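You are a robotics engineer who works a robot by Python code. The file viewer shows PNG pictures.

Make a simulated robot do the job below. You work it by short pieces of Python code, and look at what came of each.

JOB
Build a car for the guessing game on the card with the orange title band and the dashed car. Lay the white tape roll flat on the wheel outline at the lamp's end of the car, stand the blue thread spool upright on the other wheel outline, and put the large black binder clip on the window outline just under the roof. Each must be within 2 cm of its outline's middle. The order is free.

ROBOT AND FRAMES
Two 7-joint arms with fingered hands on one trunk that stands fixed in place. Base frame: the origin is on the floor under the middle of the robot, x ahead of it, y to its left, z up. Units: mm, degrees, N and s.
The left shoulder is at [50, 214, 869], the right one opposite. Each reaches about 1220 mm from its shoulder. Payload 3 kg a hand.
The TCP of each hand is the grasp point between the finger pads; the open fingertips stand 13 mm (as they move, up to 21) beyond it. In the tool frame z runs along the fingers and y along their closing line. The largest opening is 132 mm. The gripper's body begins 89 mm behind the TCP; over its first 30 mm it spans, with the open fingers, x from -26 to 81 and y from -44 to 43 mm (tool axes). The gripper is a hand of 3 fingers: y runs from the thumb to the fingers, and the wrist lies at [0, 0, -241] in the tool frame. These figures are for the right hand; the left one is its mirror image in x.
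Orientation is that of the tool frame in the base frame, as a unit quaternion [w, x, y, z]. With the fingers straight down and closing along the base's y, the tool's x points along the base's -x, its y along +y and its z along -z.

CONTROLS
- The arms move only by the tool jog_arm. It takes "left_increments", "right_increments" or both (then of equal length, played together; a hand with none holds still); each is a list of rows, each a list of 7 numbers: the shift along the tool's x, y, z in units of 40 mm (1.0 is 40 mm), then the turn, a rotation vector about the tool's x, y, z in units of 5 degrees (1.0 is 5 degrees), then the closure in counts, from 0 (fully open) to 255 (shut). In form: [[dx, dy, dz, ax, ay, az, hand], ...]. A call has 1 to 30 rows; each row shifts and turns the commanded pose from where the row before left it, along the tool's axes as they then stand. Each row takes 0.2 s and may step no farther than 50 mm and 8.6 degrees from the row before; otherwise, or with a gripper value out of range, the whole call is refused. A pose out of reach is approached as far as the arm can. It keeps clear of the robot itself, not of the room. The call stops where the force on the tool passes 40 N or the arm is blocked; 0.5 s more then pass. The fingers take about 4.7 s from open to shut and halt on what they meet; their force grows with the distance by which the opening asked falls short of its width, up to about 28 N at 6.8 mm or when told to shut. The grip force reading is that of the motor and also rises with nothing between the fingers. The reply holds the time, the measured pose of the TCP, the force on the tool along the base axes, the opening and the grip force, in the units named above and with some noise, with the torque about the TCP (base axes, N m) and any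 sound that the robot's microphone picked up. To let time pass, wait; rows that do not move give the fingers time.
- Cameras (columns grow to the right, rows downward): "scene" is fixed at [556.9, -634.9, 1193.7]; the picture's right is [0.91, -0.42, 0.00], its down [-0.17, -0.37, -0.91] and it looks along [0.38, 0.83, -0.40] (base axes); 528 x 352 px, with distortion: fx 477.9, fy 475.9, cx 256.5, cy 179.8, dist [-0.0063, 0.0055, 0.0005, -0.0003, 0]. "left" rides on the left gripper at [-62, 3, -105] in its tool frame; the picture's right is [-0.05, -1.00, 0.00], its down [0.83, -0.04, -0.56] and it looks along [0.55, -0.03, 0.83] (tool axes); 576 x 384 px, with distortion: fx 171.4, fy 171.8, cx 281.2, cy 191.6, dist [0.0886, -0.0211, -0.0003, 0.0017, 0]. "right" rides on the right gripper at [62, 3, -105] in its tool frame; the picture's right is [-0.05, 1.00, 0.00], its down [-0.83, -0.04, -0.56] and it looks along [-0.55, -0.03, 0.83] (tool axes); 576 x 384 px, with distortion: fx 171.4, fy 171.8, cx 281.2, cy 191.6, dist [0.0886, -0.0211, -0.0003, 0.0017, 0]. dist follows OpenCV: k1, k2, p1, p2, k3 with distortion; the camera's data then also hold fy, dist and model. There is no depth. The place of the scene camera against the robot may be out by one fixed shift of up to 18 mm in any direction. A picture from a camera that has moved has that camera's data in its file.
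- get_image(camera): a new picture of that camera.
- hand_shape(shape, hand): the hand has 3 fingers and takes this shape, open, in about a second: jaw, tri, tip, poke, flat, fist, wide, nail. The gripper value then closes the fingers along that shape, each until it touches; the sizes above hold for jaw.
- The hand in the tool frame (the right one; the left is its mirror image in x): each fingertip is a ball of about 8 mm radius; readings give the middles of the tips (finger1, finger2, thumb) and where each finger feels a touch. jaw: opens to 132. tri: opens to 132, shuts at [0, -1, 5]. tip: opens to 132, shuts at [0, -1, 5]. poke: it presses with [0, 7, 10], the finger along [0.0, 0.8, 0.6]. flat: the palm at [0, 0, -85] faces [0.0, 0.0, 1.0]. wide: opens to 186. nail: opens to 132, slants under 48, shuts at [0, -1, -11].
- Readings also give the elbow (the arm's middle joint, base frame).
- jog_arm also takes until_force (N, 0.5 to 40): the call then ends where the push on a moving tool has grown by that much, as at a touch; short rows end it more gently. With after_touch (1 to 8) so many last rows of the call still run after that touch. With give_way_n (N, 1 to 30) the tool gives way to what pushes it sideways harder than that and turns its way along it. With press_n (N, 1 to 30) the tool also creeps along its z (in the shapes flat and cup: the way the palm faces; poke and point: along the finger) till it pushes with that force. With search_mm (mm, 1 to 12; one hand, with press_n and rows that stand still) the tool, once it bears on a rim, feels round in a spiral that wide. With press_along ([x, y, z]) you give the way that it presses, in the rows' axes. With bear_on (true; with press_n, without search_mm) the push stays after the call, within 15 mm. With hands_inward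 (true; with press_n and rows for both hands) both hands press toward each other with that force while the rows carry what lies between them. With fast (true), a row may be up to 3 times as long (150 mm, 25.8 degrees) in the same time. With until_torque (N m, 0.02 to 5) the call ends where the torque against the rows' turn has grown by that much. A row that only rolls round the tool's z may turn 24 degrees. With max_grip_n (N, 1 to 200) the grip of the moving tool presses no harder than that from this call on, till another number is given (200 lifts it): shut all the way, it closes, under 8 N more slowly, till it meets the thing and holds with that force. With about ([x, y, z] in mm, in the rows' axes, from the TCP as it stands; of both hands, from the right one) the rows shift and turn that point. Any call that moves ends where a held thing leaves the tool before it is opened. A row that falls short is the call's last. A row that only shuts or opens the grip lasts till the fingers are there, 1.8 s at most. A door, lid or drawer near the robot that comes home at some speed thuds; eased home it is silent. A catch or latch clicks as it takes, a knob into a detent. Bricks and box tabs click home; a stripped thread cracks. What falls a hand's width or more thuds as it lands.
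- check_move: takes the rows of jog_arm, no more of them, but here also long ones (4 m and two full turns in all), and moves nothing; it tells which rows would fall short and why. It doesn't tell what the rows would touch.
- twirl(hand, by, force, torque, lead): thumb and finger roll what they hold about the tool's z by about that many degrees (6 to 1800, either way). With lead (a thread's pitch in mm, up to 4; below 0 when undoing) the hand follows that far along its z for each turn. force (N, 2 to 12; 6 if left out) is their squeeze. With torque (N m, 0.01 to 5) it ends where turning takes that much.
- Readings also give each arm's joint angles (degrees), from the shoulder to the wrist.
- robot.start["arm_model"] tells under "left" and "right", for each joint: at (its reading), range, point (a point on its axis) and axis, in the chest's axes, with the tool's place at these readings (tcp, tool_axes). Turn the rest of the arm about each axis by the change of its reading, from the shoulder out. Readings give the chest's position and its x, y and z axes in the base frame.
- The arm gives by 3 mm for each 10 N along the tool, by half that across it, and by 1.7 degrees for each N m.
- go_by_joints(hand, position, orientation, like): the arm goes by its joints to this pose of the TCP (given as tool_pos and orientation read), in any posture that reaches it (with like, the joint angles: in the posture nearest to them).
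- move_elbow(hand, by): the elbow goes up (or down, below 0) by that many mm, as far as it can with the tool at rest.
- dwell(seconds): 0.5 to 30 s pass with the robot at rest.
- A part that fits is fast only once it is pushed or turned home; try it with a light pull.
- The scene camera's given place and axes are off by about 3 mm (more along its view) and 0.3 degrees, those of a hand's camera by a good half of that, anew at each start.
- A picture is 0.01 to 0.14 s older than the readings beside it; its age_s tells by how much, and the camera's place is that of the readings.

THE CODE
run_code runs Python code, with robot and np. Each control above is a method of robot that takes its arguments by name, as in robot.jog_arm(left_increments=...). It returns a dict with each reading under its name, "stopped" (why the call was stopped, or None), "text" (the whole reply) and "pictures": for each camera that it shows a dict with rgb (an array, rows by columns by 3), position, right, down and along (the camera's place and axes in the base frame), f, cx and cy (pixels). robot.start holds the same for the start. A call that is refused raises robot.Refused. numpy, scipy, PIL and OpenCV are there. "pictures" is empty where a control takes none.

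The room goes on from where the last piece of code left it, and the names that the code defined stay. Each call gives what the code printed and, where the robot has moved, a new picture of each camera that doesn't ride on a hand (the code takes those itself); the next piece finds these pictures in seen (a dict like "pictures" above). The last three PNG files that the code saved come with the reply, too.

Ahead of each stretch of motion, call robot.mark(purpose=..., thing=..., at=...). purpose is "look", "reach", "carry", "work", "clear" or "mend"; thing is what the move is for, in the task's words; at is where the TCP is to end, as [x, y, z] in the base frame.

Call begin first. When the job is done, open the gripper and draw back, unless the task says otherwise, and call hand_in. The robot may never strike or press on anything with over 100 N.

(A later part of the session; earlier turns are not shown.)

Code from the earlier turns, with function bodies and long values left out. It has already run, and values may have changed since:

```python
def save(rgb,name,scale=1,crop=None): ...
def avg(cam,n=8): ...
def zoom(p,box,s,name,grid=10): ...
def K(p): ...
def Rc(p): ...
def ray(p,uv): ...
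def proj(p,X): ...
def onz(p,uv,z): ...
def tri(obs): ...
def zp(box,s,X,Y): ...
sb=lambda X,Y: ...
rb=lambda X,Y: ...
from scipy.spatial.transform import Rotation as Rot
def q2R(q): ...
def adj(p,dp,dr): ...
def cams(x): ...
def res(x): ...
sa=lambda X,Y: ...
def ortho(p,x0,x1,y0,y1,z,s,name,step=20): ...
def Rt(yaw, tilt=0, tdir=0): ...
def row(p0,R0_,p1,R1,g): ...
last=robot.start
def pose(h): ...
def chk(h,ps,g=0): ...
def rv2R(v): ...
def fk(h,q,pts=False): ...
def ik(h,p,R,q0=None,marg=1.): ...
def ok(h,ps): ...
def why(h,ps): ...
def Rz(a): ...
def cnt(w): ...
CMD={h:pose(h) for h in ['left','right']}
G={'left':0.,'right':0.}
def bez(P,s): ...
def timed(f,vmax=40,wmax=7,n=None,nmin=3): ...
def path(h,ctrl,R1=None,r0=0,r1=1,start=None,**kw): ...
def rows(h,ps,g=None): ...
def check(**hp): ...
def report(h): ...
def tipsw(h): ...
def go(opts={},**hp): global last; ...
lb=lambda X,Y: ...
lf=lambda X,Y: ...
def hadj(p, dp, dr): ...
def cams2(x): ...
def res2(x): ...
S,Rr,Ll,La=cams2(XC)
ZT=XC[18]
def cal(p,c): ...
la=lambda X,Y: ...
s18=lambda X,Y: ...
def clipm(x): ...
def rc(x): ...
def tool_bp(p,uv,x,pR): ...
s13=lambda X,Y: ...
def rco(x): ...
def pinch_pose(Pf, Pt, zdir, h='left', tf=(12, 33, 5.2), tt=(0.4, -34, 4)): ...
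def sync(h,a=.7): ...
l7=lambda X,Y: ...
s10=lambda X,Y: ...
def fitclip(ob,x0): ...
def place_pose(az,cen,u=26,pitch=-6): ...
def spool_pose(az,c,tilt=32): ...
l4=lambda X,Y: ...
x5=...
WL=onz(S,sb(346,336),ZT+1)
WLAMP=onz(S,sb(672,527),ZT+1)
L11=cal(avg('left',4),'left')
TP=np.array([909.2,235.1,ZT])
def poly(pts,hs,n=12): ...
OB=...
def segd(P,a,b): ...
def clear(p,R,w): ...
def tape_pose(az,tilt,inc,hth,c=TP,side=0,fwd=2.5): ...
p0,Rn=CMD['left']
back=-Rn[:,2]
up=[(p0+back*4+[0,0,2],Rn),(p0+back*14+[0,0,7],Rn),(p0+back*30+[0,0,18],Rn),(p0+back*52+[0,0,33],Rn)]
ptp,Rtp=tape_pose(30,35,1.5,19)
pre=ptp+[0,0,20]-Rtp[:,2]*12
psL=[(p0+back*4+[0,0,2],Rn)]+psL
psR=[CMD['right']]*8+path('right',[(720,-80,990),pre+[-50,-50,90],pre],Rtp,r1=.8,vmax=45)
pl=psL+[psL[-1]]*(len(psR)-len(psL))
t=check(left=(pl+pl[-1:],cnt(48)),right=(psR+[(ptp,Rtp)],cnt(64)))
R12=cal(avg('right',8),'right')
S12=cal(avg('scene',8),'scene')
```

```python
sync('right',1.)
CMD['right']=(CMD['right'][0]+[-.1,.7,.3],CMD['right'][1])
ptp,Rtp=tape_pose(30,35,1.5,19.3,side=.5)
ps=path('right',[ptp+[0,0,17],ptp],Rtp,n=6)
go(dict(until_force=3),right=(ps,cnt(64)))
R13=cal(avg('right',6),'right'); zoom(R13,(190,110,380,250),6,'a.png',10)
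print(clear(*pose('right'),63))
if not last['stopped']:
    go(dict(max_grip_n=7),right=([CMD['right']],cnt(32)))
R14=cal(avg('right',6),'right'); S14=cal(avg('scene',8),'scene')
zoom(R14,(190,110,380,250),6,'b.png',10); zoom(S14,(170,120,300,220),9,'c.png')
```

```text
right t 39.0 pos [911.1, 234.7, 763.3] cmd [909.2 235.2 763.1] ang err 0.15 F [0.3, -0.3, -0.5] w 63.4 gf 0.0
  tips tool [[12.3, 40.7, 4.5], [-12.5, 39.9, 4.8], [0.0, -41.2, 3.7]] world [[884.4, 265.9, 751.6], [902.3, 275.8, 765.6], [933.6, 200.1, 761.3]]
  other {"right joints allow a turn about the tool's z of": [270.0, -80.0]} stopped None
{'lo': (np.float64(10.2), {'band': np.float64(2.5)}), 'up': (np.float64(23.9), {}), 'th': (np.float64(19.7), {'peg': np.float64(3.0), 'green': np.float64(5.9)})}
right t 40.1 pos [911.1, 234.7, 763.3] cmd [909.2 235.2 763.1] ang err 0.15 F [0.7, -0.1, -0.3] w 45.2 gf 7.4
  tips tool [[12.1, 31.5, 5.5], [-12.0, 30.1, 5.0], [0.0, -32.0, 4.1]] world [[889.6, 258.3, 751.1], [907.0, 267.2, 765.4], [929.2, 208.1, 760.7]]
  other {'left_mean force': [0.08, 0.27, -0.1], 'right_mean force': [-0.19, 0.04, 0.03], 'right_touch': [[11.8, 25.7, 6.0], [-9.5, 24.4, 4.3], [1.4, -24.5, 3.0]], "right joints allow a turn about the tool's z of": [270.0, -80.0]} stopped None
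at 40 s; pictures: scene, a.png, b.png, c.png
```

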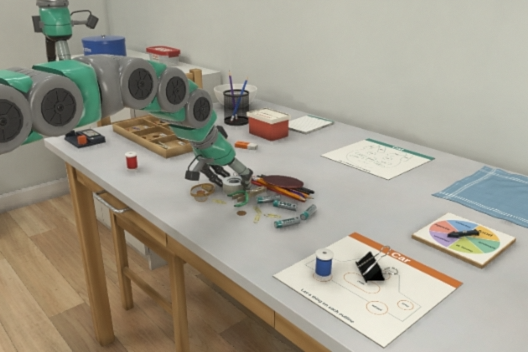

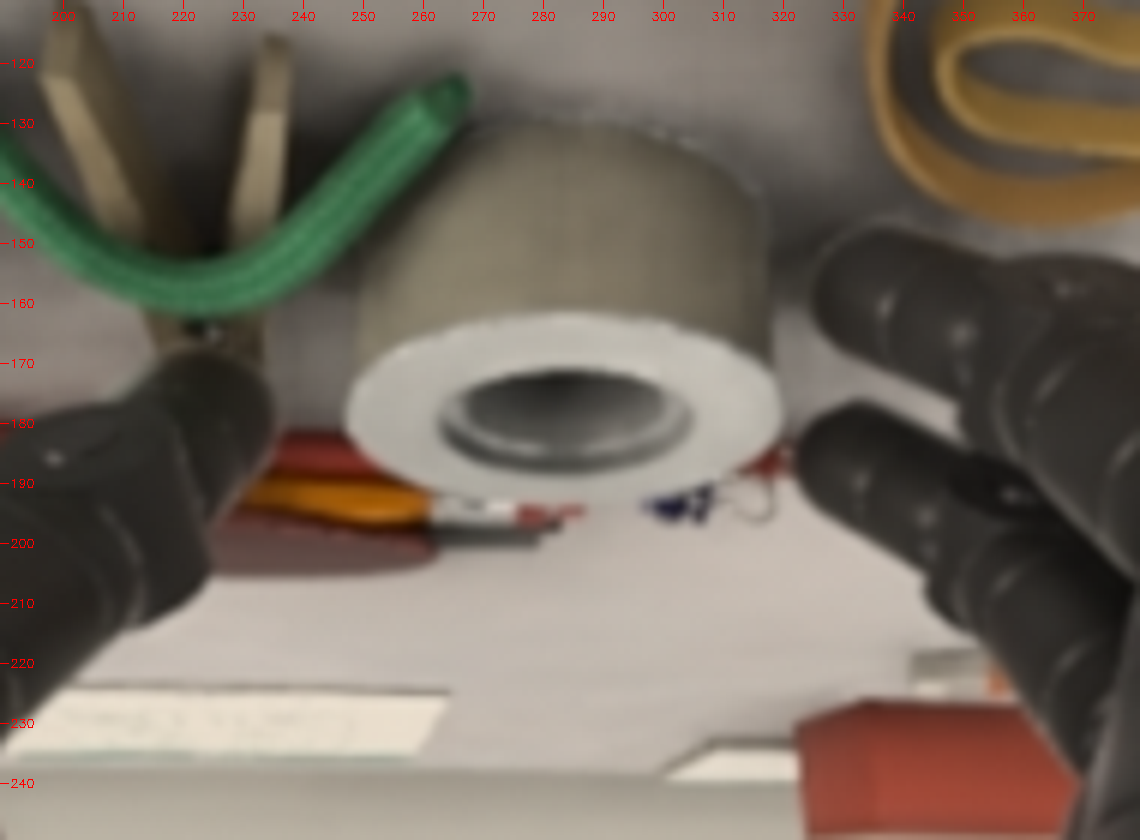

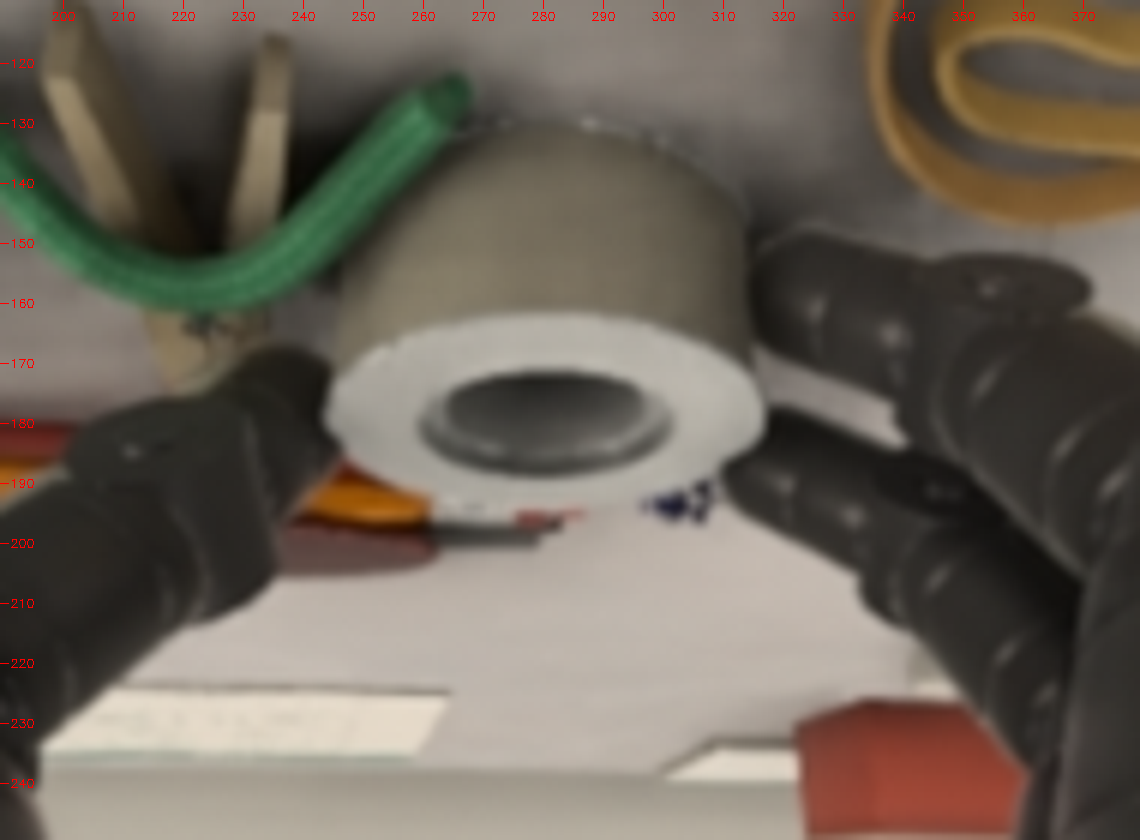

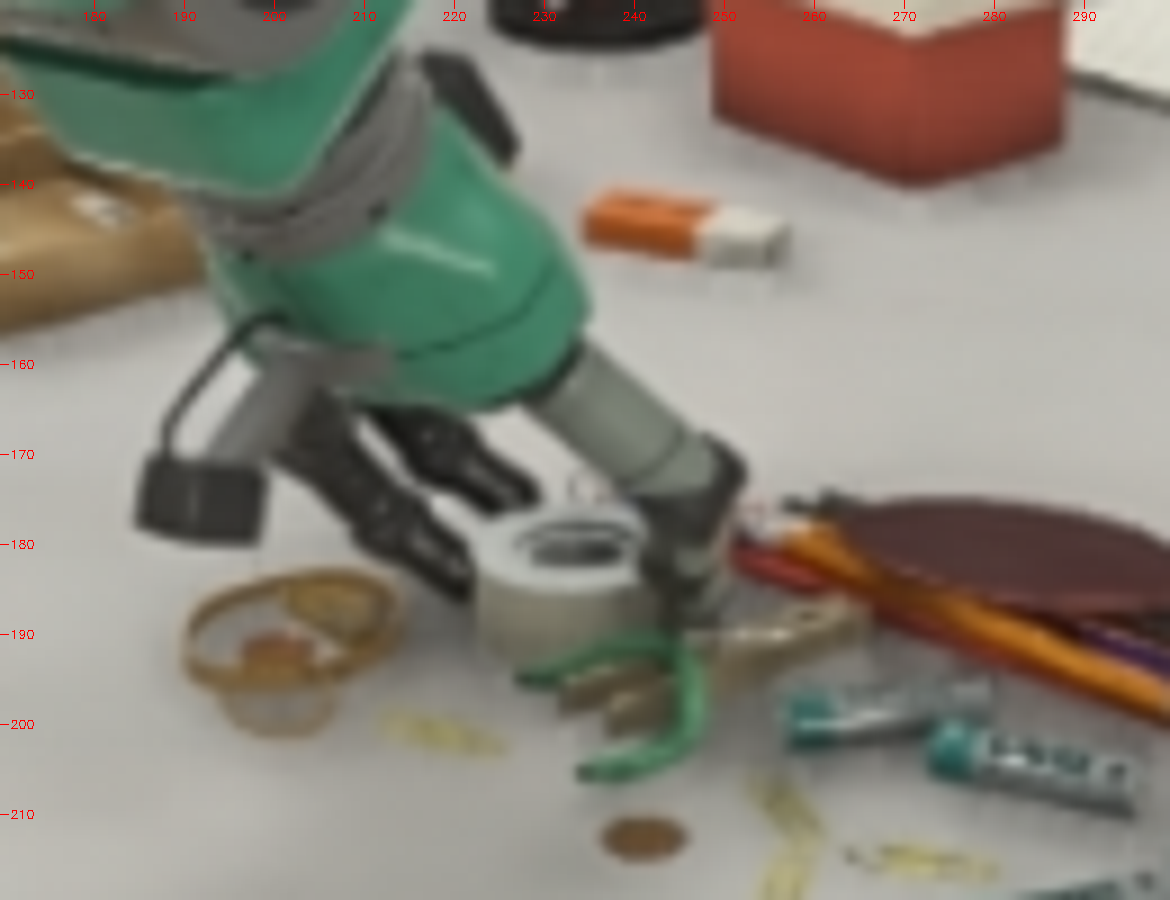

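```python
sync('right',.85)
p0,Rn=CMD['right']
TPn=TP+Rz(30)@[0,-2,0]; off=Rz(-30)@(p0-TPn)
AZ=8; ptl=WLAMP+Rz(AZ)@off; Rtl=Rz(AZ-30)@Rn
lift=[(p0+[-1,3.5,3],Rn),(p0+[-3,5,12],Rn),(p0+[-5,4,28],Rn)]
psR=lift+path('right',[p0+[-20,-5,130],(900,20,870),ptl+[-15,10,140],ptl+[0,0,70],ptl+[0,0,18]],Rtl,r0=.1,r1=.8,start=lift[-1],vmax=42)[1:]
HP=np.array([(x,y,z) for x in (-28,0,28) for y,z in [(42,5),(55,-25),(66,-55),(55,-100),(-55,-55)]]+[(81,y,z) for y in (-22,0,22) for z in (-89,-120)],float)
def dsp(p,R):
    P=np.vstack([HP@R.T+p,[p+[26*np.cos(a),26*np.sin(a),-22] for a in np.arange(0,6.3,.4)]])
    return np.hypot(np.maximum(np.linalg.norm(P[:,:2]-WL[:2],axis=1)-14,0),np.maximum(P[:,2]-785,0)).min()
print([round(dsp(*v)) for v in psR]); print([round(np.linalg.norm(r[:3])*40) for r in rows('right',psR)])
t=check(right=(psR+[(ptl-[0,0,4],Rtl)],cnt(32)));print(len(psR),t)
if 'every row' in t and min(dsp(*v) for v in psR)>20:
    robot.mark(purpose='carry',thing='white tape roll',at=ptl.round().tolist())
    go(right=(psR,cnt(32)))
R15=cal(avg('right',6),'right'); S15=cal(avg('scene',8),'scene')
zoom(R15,(190,100,380,250),6,'a.png',10); zoom(S15,(300,230,440,340),9,'b.png'); zoom(S15,(180,135,330,240),9,'c.png')
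```

```text
[273, 275, 276, 266, 241, 212, 184, 158, 123, 92, 70, 63, 56, 44, 41, 39, 36]
[5, 9, 16, 41, 41, 41, 42, 42, 42, 42, 42, 42, 42, 41, 41, 27, 14]
17 every row is in reach
right fingertips at the last pose, as now bent (base frame): [[935.0, -189.0, 750.0], [954.0, -188.0, 764.0], [953.0, -251.0, 759.0]]
right t 44.0 pos [945.2, -221.9, 786.5] cmd [ 946.1 -219.3  782.3] ang err 0.26 F [-0.1, 0.2, 0.3] w 44.8 gf 7.4
  tips tool [[12.5, 31.4, 5.4], [-12.0, 30.1, 5.0], [0.0, -32.0, 4.1]] world [[933.9, -192.1, 774.1], [953.6, -190.3, 788.6], [952.0, -253.3, 783.9]]
  other {'right_touch': [[11.2, 25.5, 5.5], [-10.2, 23.3, 4.2], [1.1, -25.0, 4.4]], "right joints allow a turn about the tool's z of": [290.0, -80.0]} stopped None
at 44 s; pictures: scene, a.png, b.png, c.png
```

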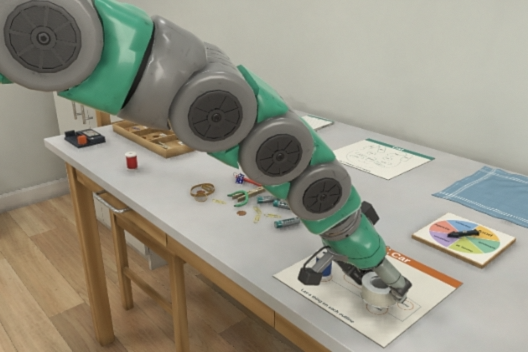

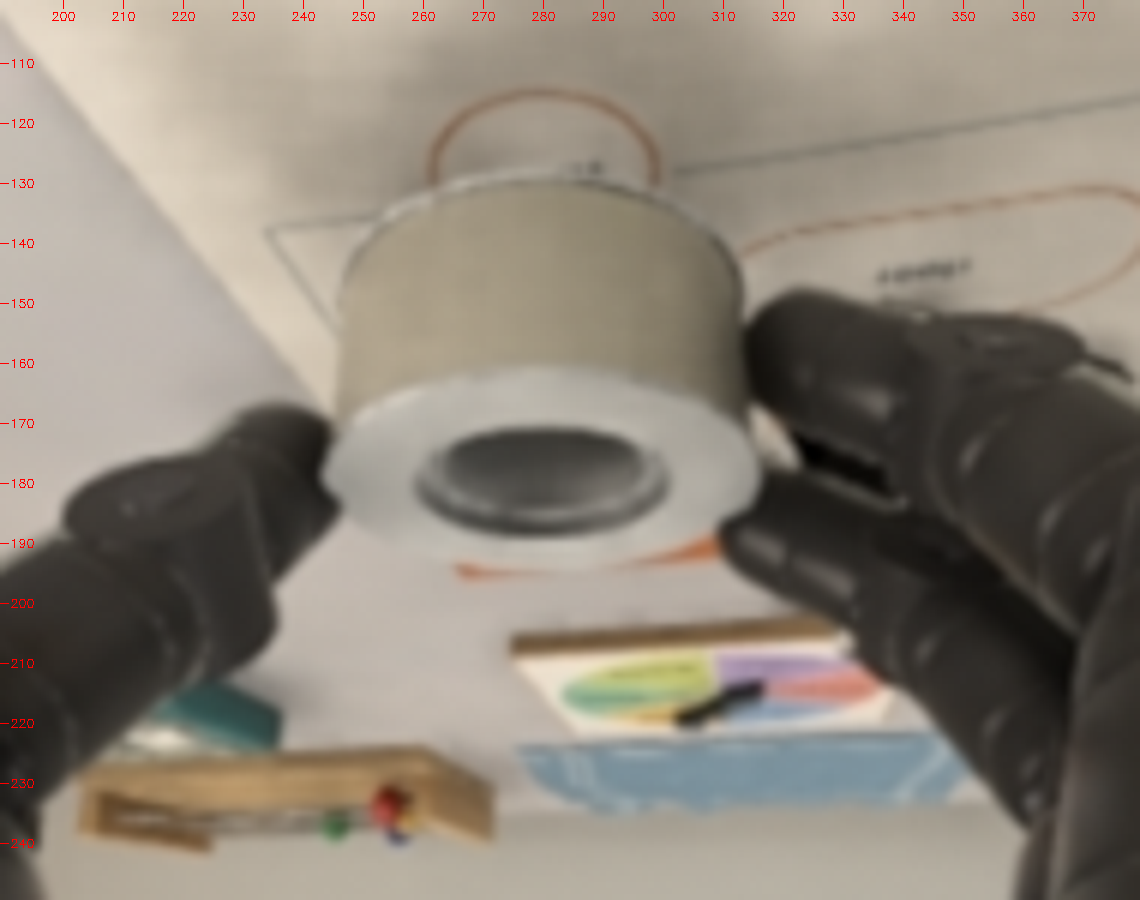

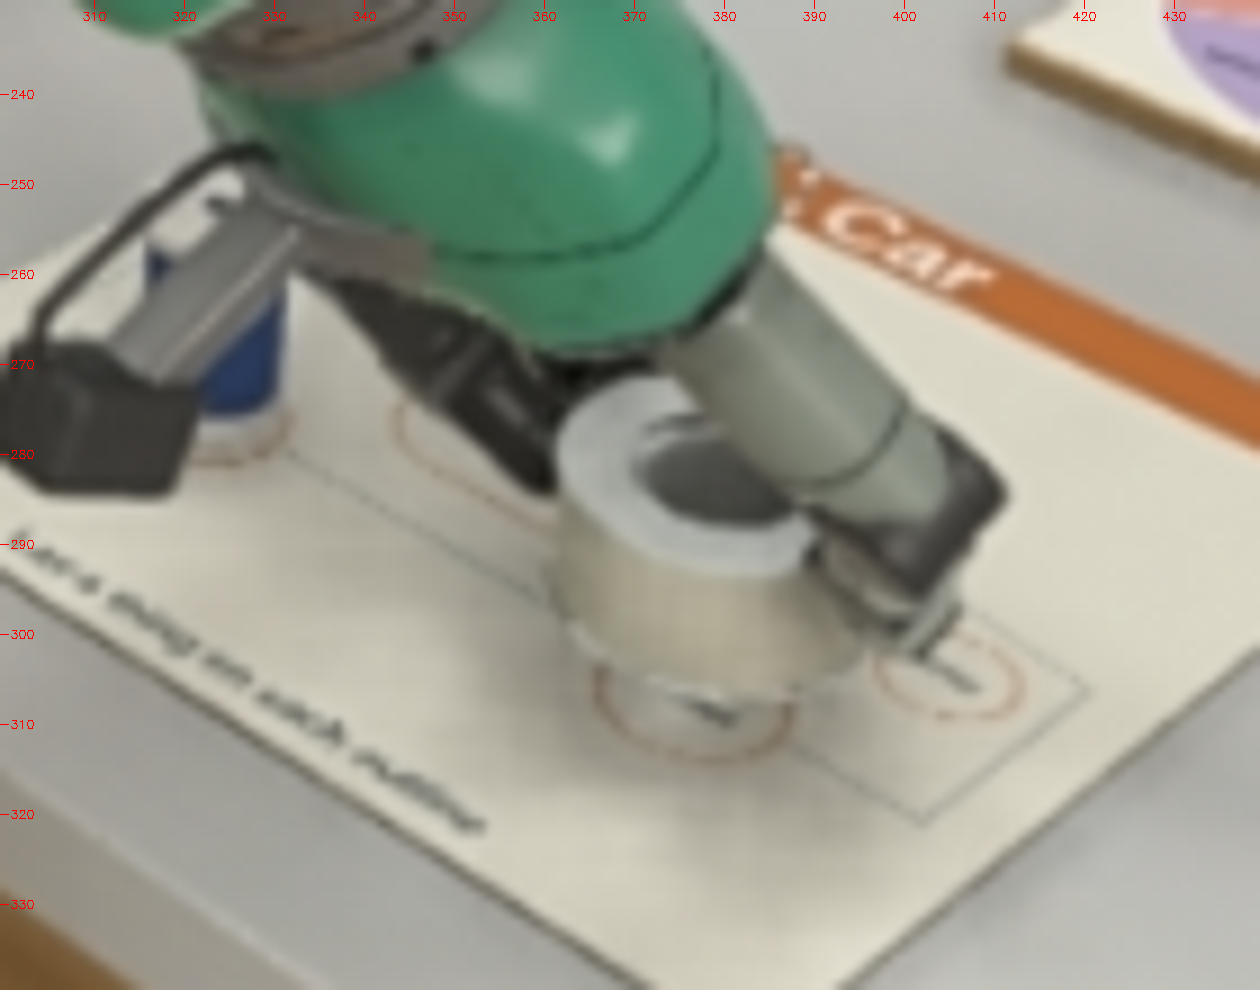

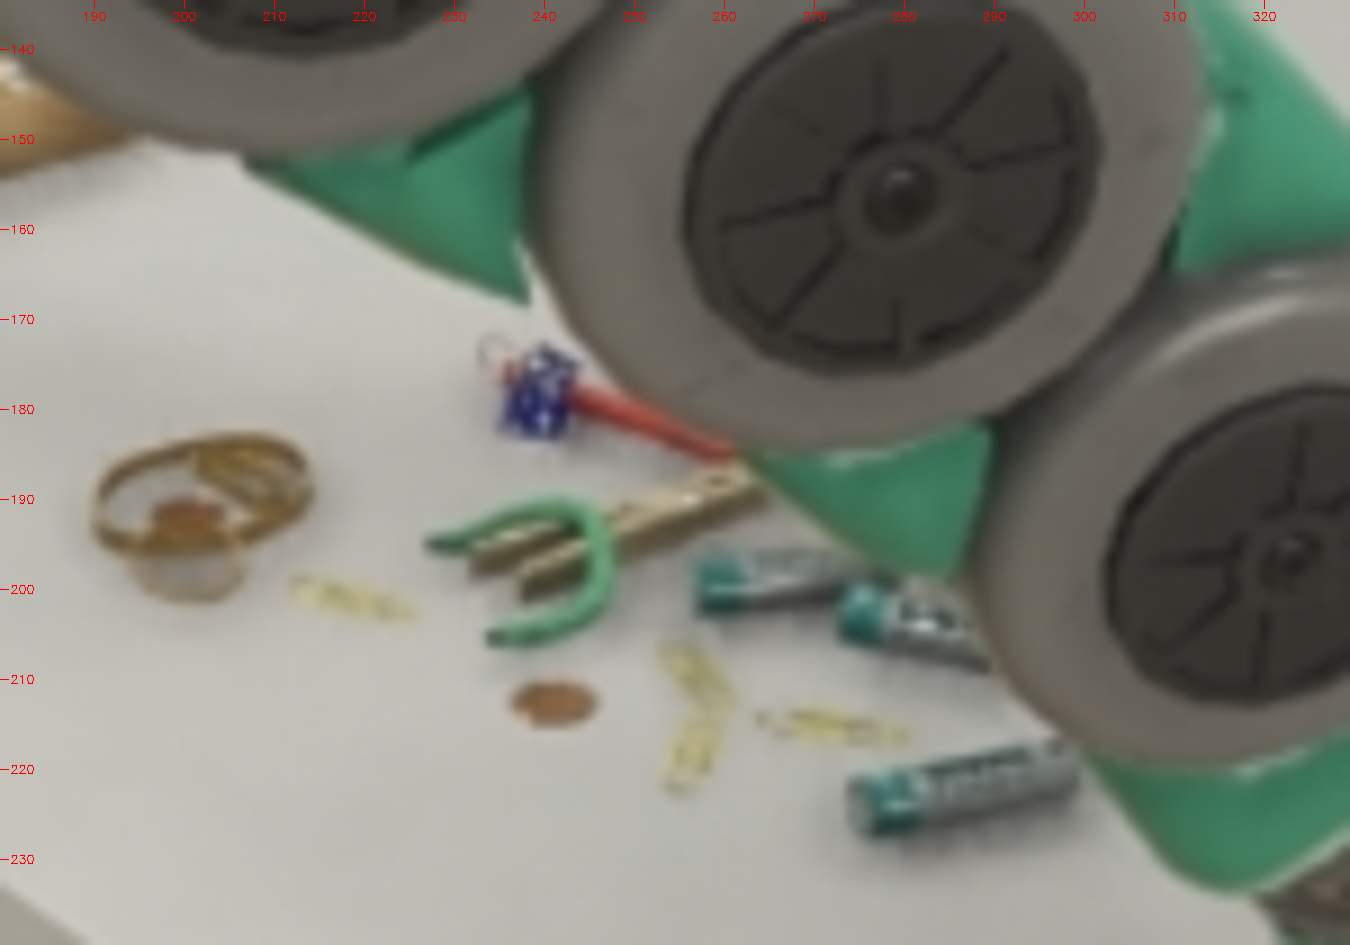

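```python
pc=robot.get_image(camera='right')['pictures']['right']['position']-pose('right')[1]@[62,3,-105]; print(pc)
sync('right',1.); CMD['right']=((CMD['right'][0]*2+pc)/3,CMD['right'][1])
p0,Rn=CMD['right']; tgt=ptl+[0,-.7,-.8]
ps=[(p0+(tgt-p0)*s,Rtl) for s in (.3,.58,.78,.92,1)]
go(dict(until_force=3),right=(ps,cnt(32)))
R16=cal(avg('right',6),'right'); S16=cal(avg('scene',8),'scene')
zoom(R16,(190,100,380,250),6,'a.png',10); zoom(S16,(300,230,440,340),9,'b.png')
```

```text
[ 947.1 -221.3  786.3]
right t 45.8 pos [947.2, -217.5, 765.7] cmd [ 947.2 -217.5  765.7] ang err 0.0 F [0.4, 0.3, 1.7] w 44.8 gf 6.8
  tips tool [[12.5, 31.4, 5.4], [-12.0, 30.1, 5.0], [0.0, -32.0, 4.1]] world [[935.9, -187.7, 753.3], [955.6, -185.9, 767.8], [954.0, -248.9, 763.1]]
  other {'right_touch': [[11.4, 24.8, 5.9], [-10.3, 24.5, 3.6], [1.4, -24.7, 4.5]], "right joints allow a turn about the tool's z of": [290.0, -90.0], 'stopped in row 5 (right hand)': "the force on the tool changed by as much as was asked; the commanded pose now lies on the row's line, as far along as the tool got"} stopped stopped in row 5 (right hand): the force on the tool changed by as much as was asked; the commanded pose now lies on the row's line, as far along as the tool got
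at 46 s; pictures: scene, a.png, b.png
```

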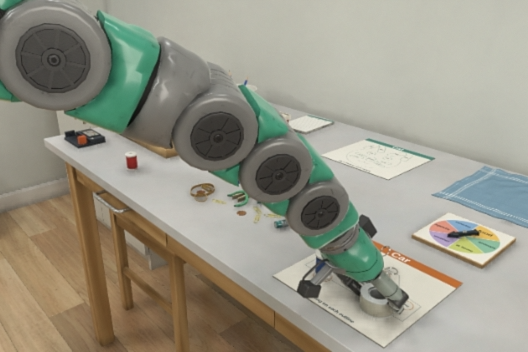

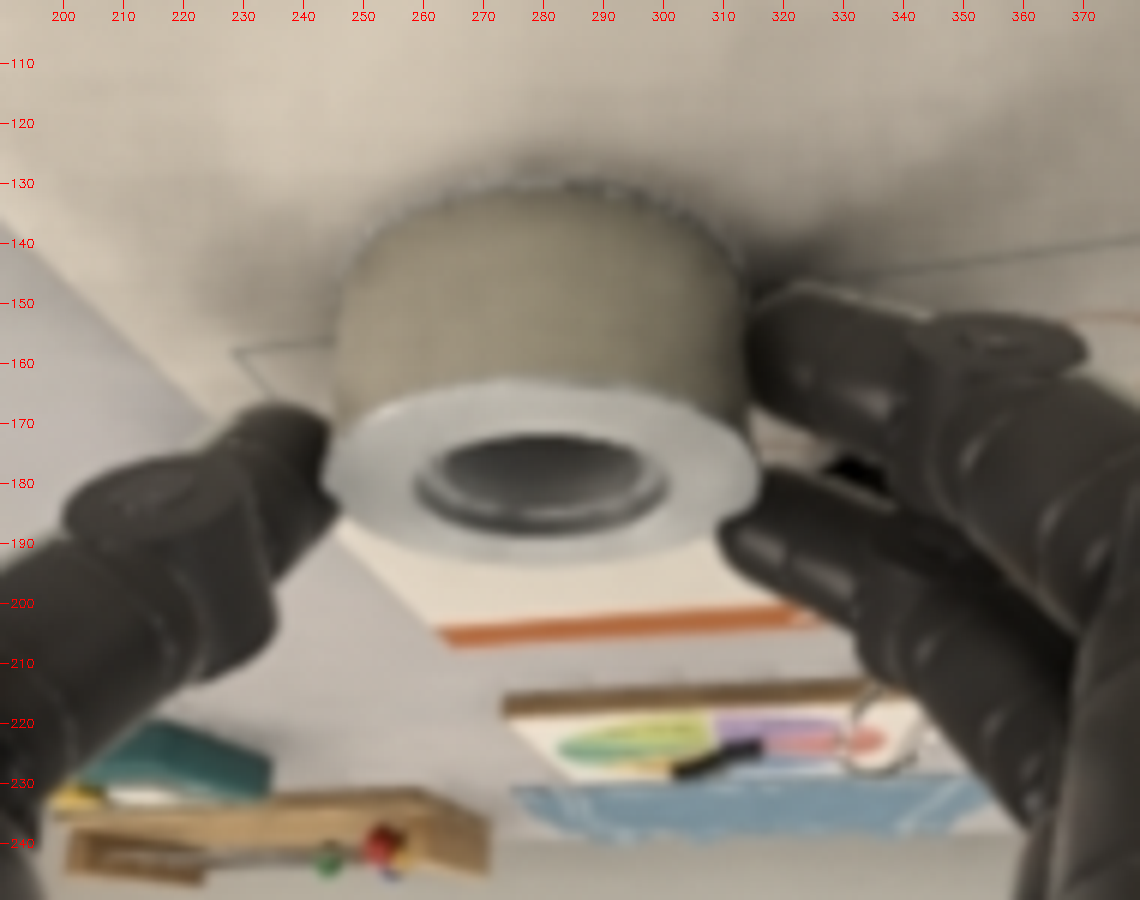

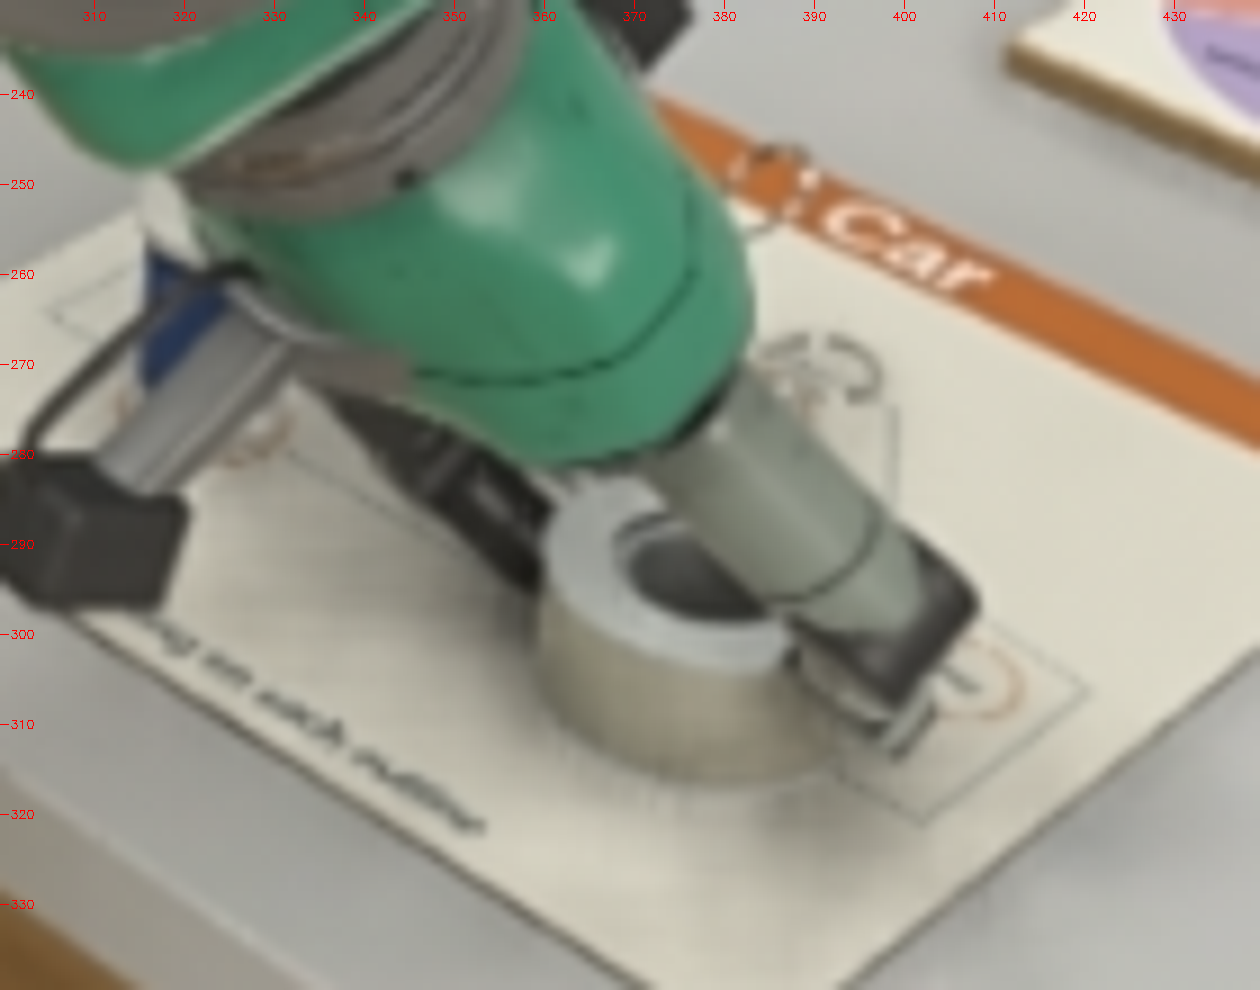

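```python
p0,Rn=CMD['right']; back=-Rn[:,2]
end=(690,-235,1000)
psR=[(p0+back*3+[0,0,3],Rn)]+path('right',[p0+back*70+[0,0,70],end],Rt(5,10,5),r0=.25,vmax=42)
t=check(right=(psR,cnt(64))); print(len(psR),t)
if 'every row' in t:
    robot.mark(purpose='clear',thing='white tape roll',at=list(end))
    go(right=([CMD['right']]+psR,[cnt(64)]*4+[0]*(len(psR)-3)))
S17=cal(avg('scene',12),'scene'); R17=cal(avg('right',8),'right')
zoom(S17,(265,220,475,352),6,'a.png'); save(S17['rgb'],'b.png',2.5); zoom(R17,(235,165,350,245),11,'c.png')
```

```text
12 every row is in reach
right fingertips at the last pose, as now bent (base frame): [[676.0, -205.0, 993.0], [700.0, -204.0, 997.0], [693.0, -267.0, 996.0]]
right t 49.6 pos [689.8, -236.3, 1000.6] cmd [ 690. -235. 1000.] ang err 0.45 F [-0.4, 0.2, -1.0] w 131.5 gf 0.1
  tips tool [[12.5, 74.3, 5.1], [-11.5, 73.1, 4.2], [0.3, -76.2, 3.8]] world [[671.6, -163.4, 993.0], [695.1, -162.4, 998.0], [697.1, -312.2, 997.3]]
  other {"right joints allow a turn about the tool's z of": [280.0, -80.0]} stopped None
at 50 s; pictures: scene, a.png, b.png, c.png
```

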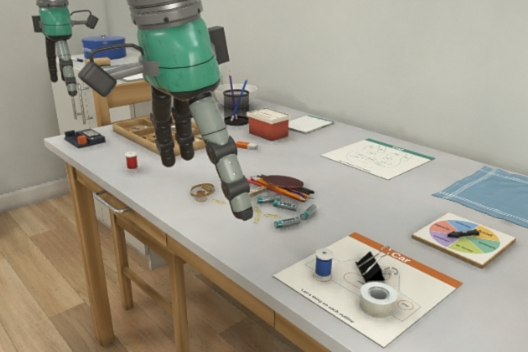

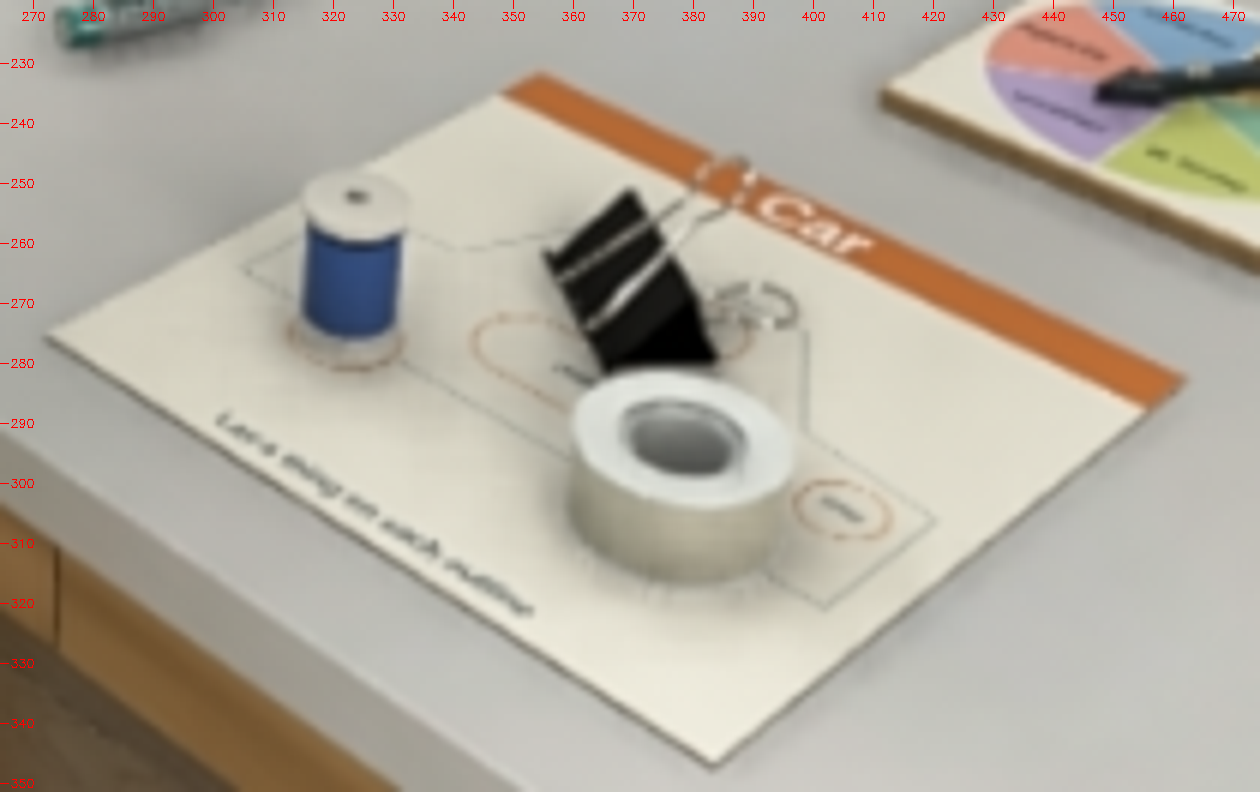

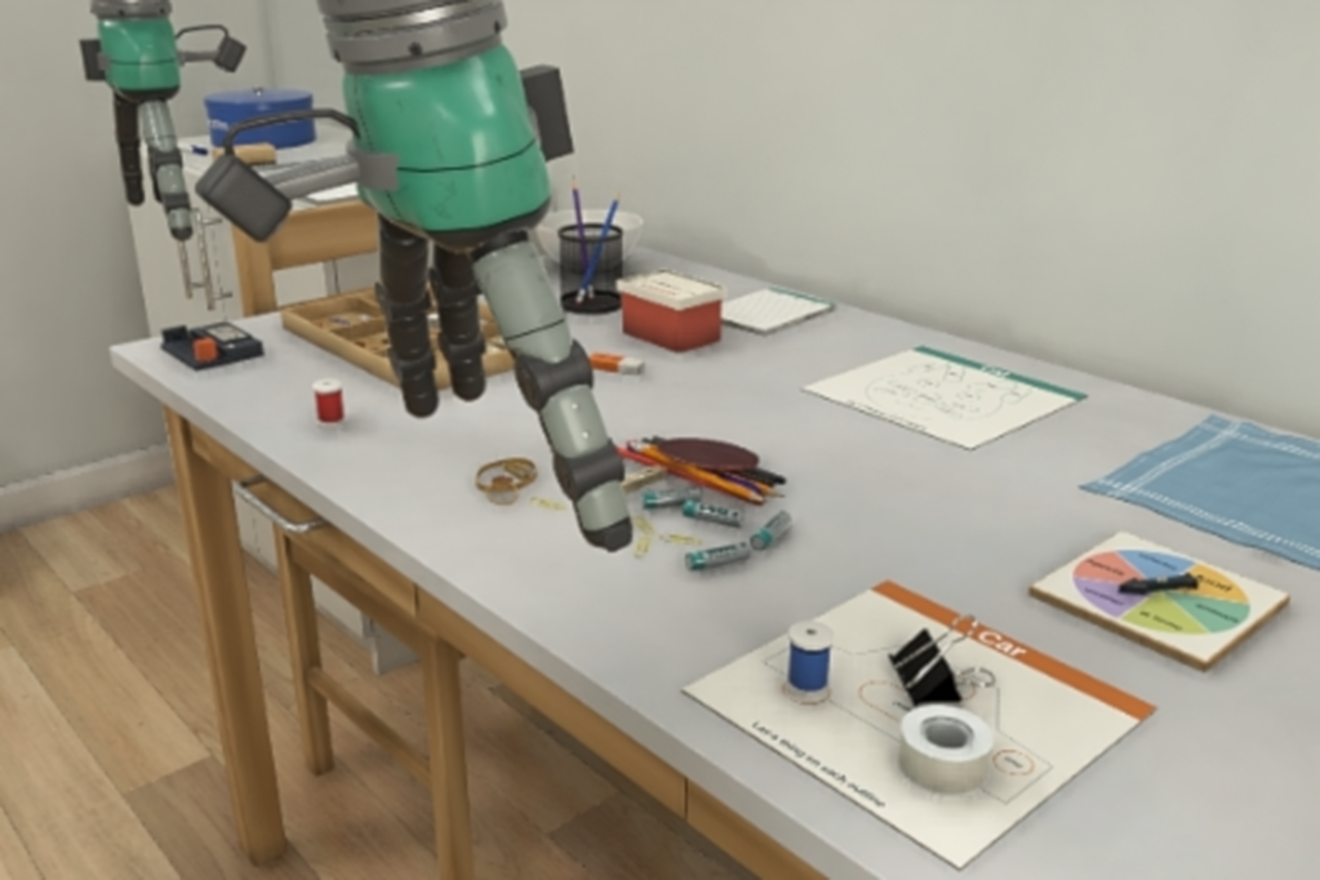

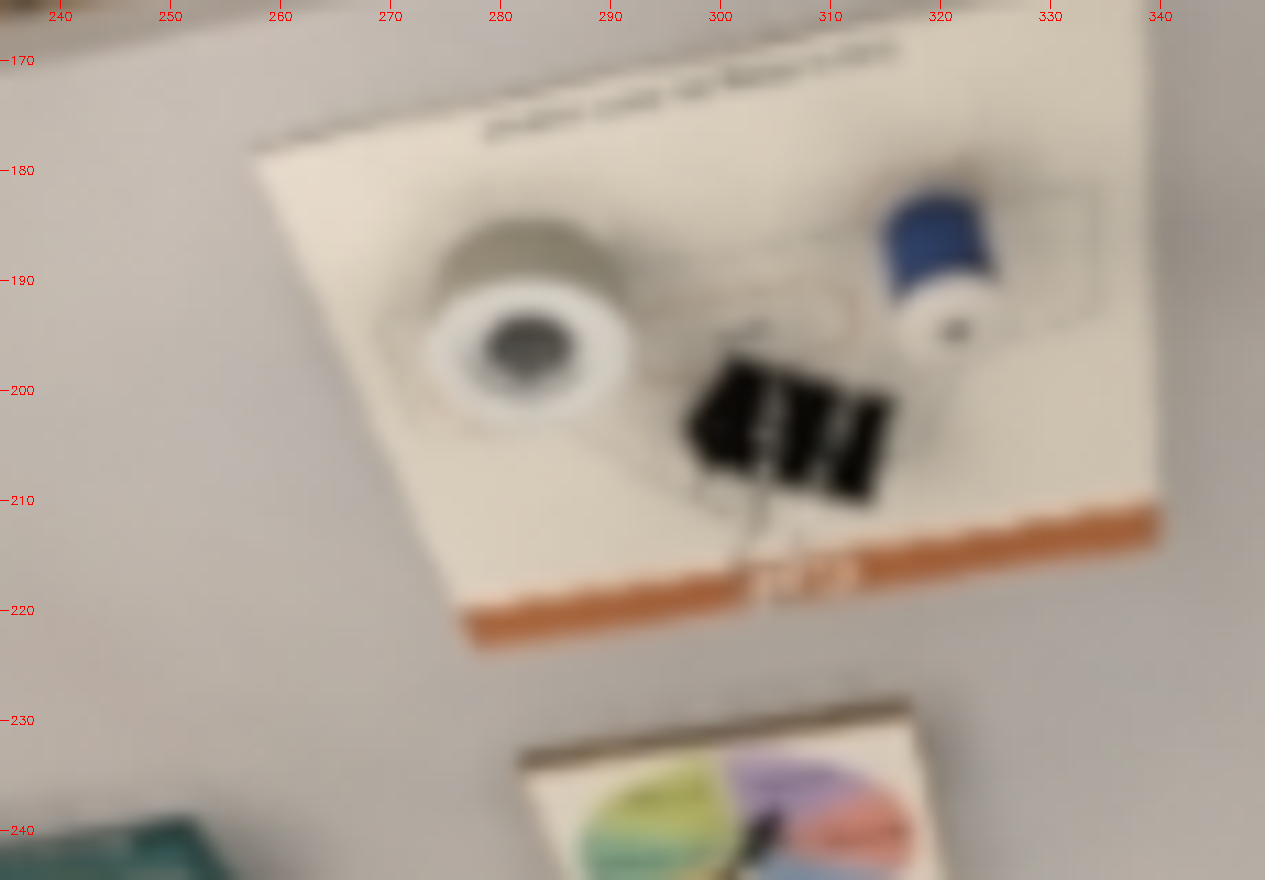

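```python
tp=onz(S,sb(685,438),ZT+25); sp=onz(S,sb(356,204),ZT+43)
x7,(M7,CR7)=fitclip([('rL',S,sb(631,188),1),('mL',S,sb(543,255),1),('bR',S,sb(720,362),1),('h',S,sb(748,162),2)],x5)
W2=onz(S,sb(660,311),ZT+1)
print('tape',np.linalg.norm((tp-WLAMP)[:2]),'spool',np.linalg.norm((sp-WL)[:2]),'clip (body middle, between, with handles)',[round(float(np.linalg.norm((x7[:3]+CR7@[u,0,0]-W2)[:2])),1) for u in (16,25,31)])
```

```text
[ 979.7 -133.2  738.7  -18.1   -0.7    1. ] 0.1682817048747587
tape 3.1960845355373046 spool 1.188706084426485 clip (body middle, between, with handles) [9.1, 7.8, 11.7]
at 50 s; pictures: none, as the robot has not moved
```

Request:
hand_in()

```text
Handed in.
```

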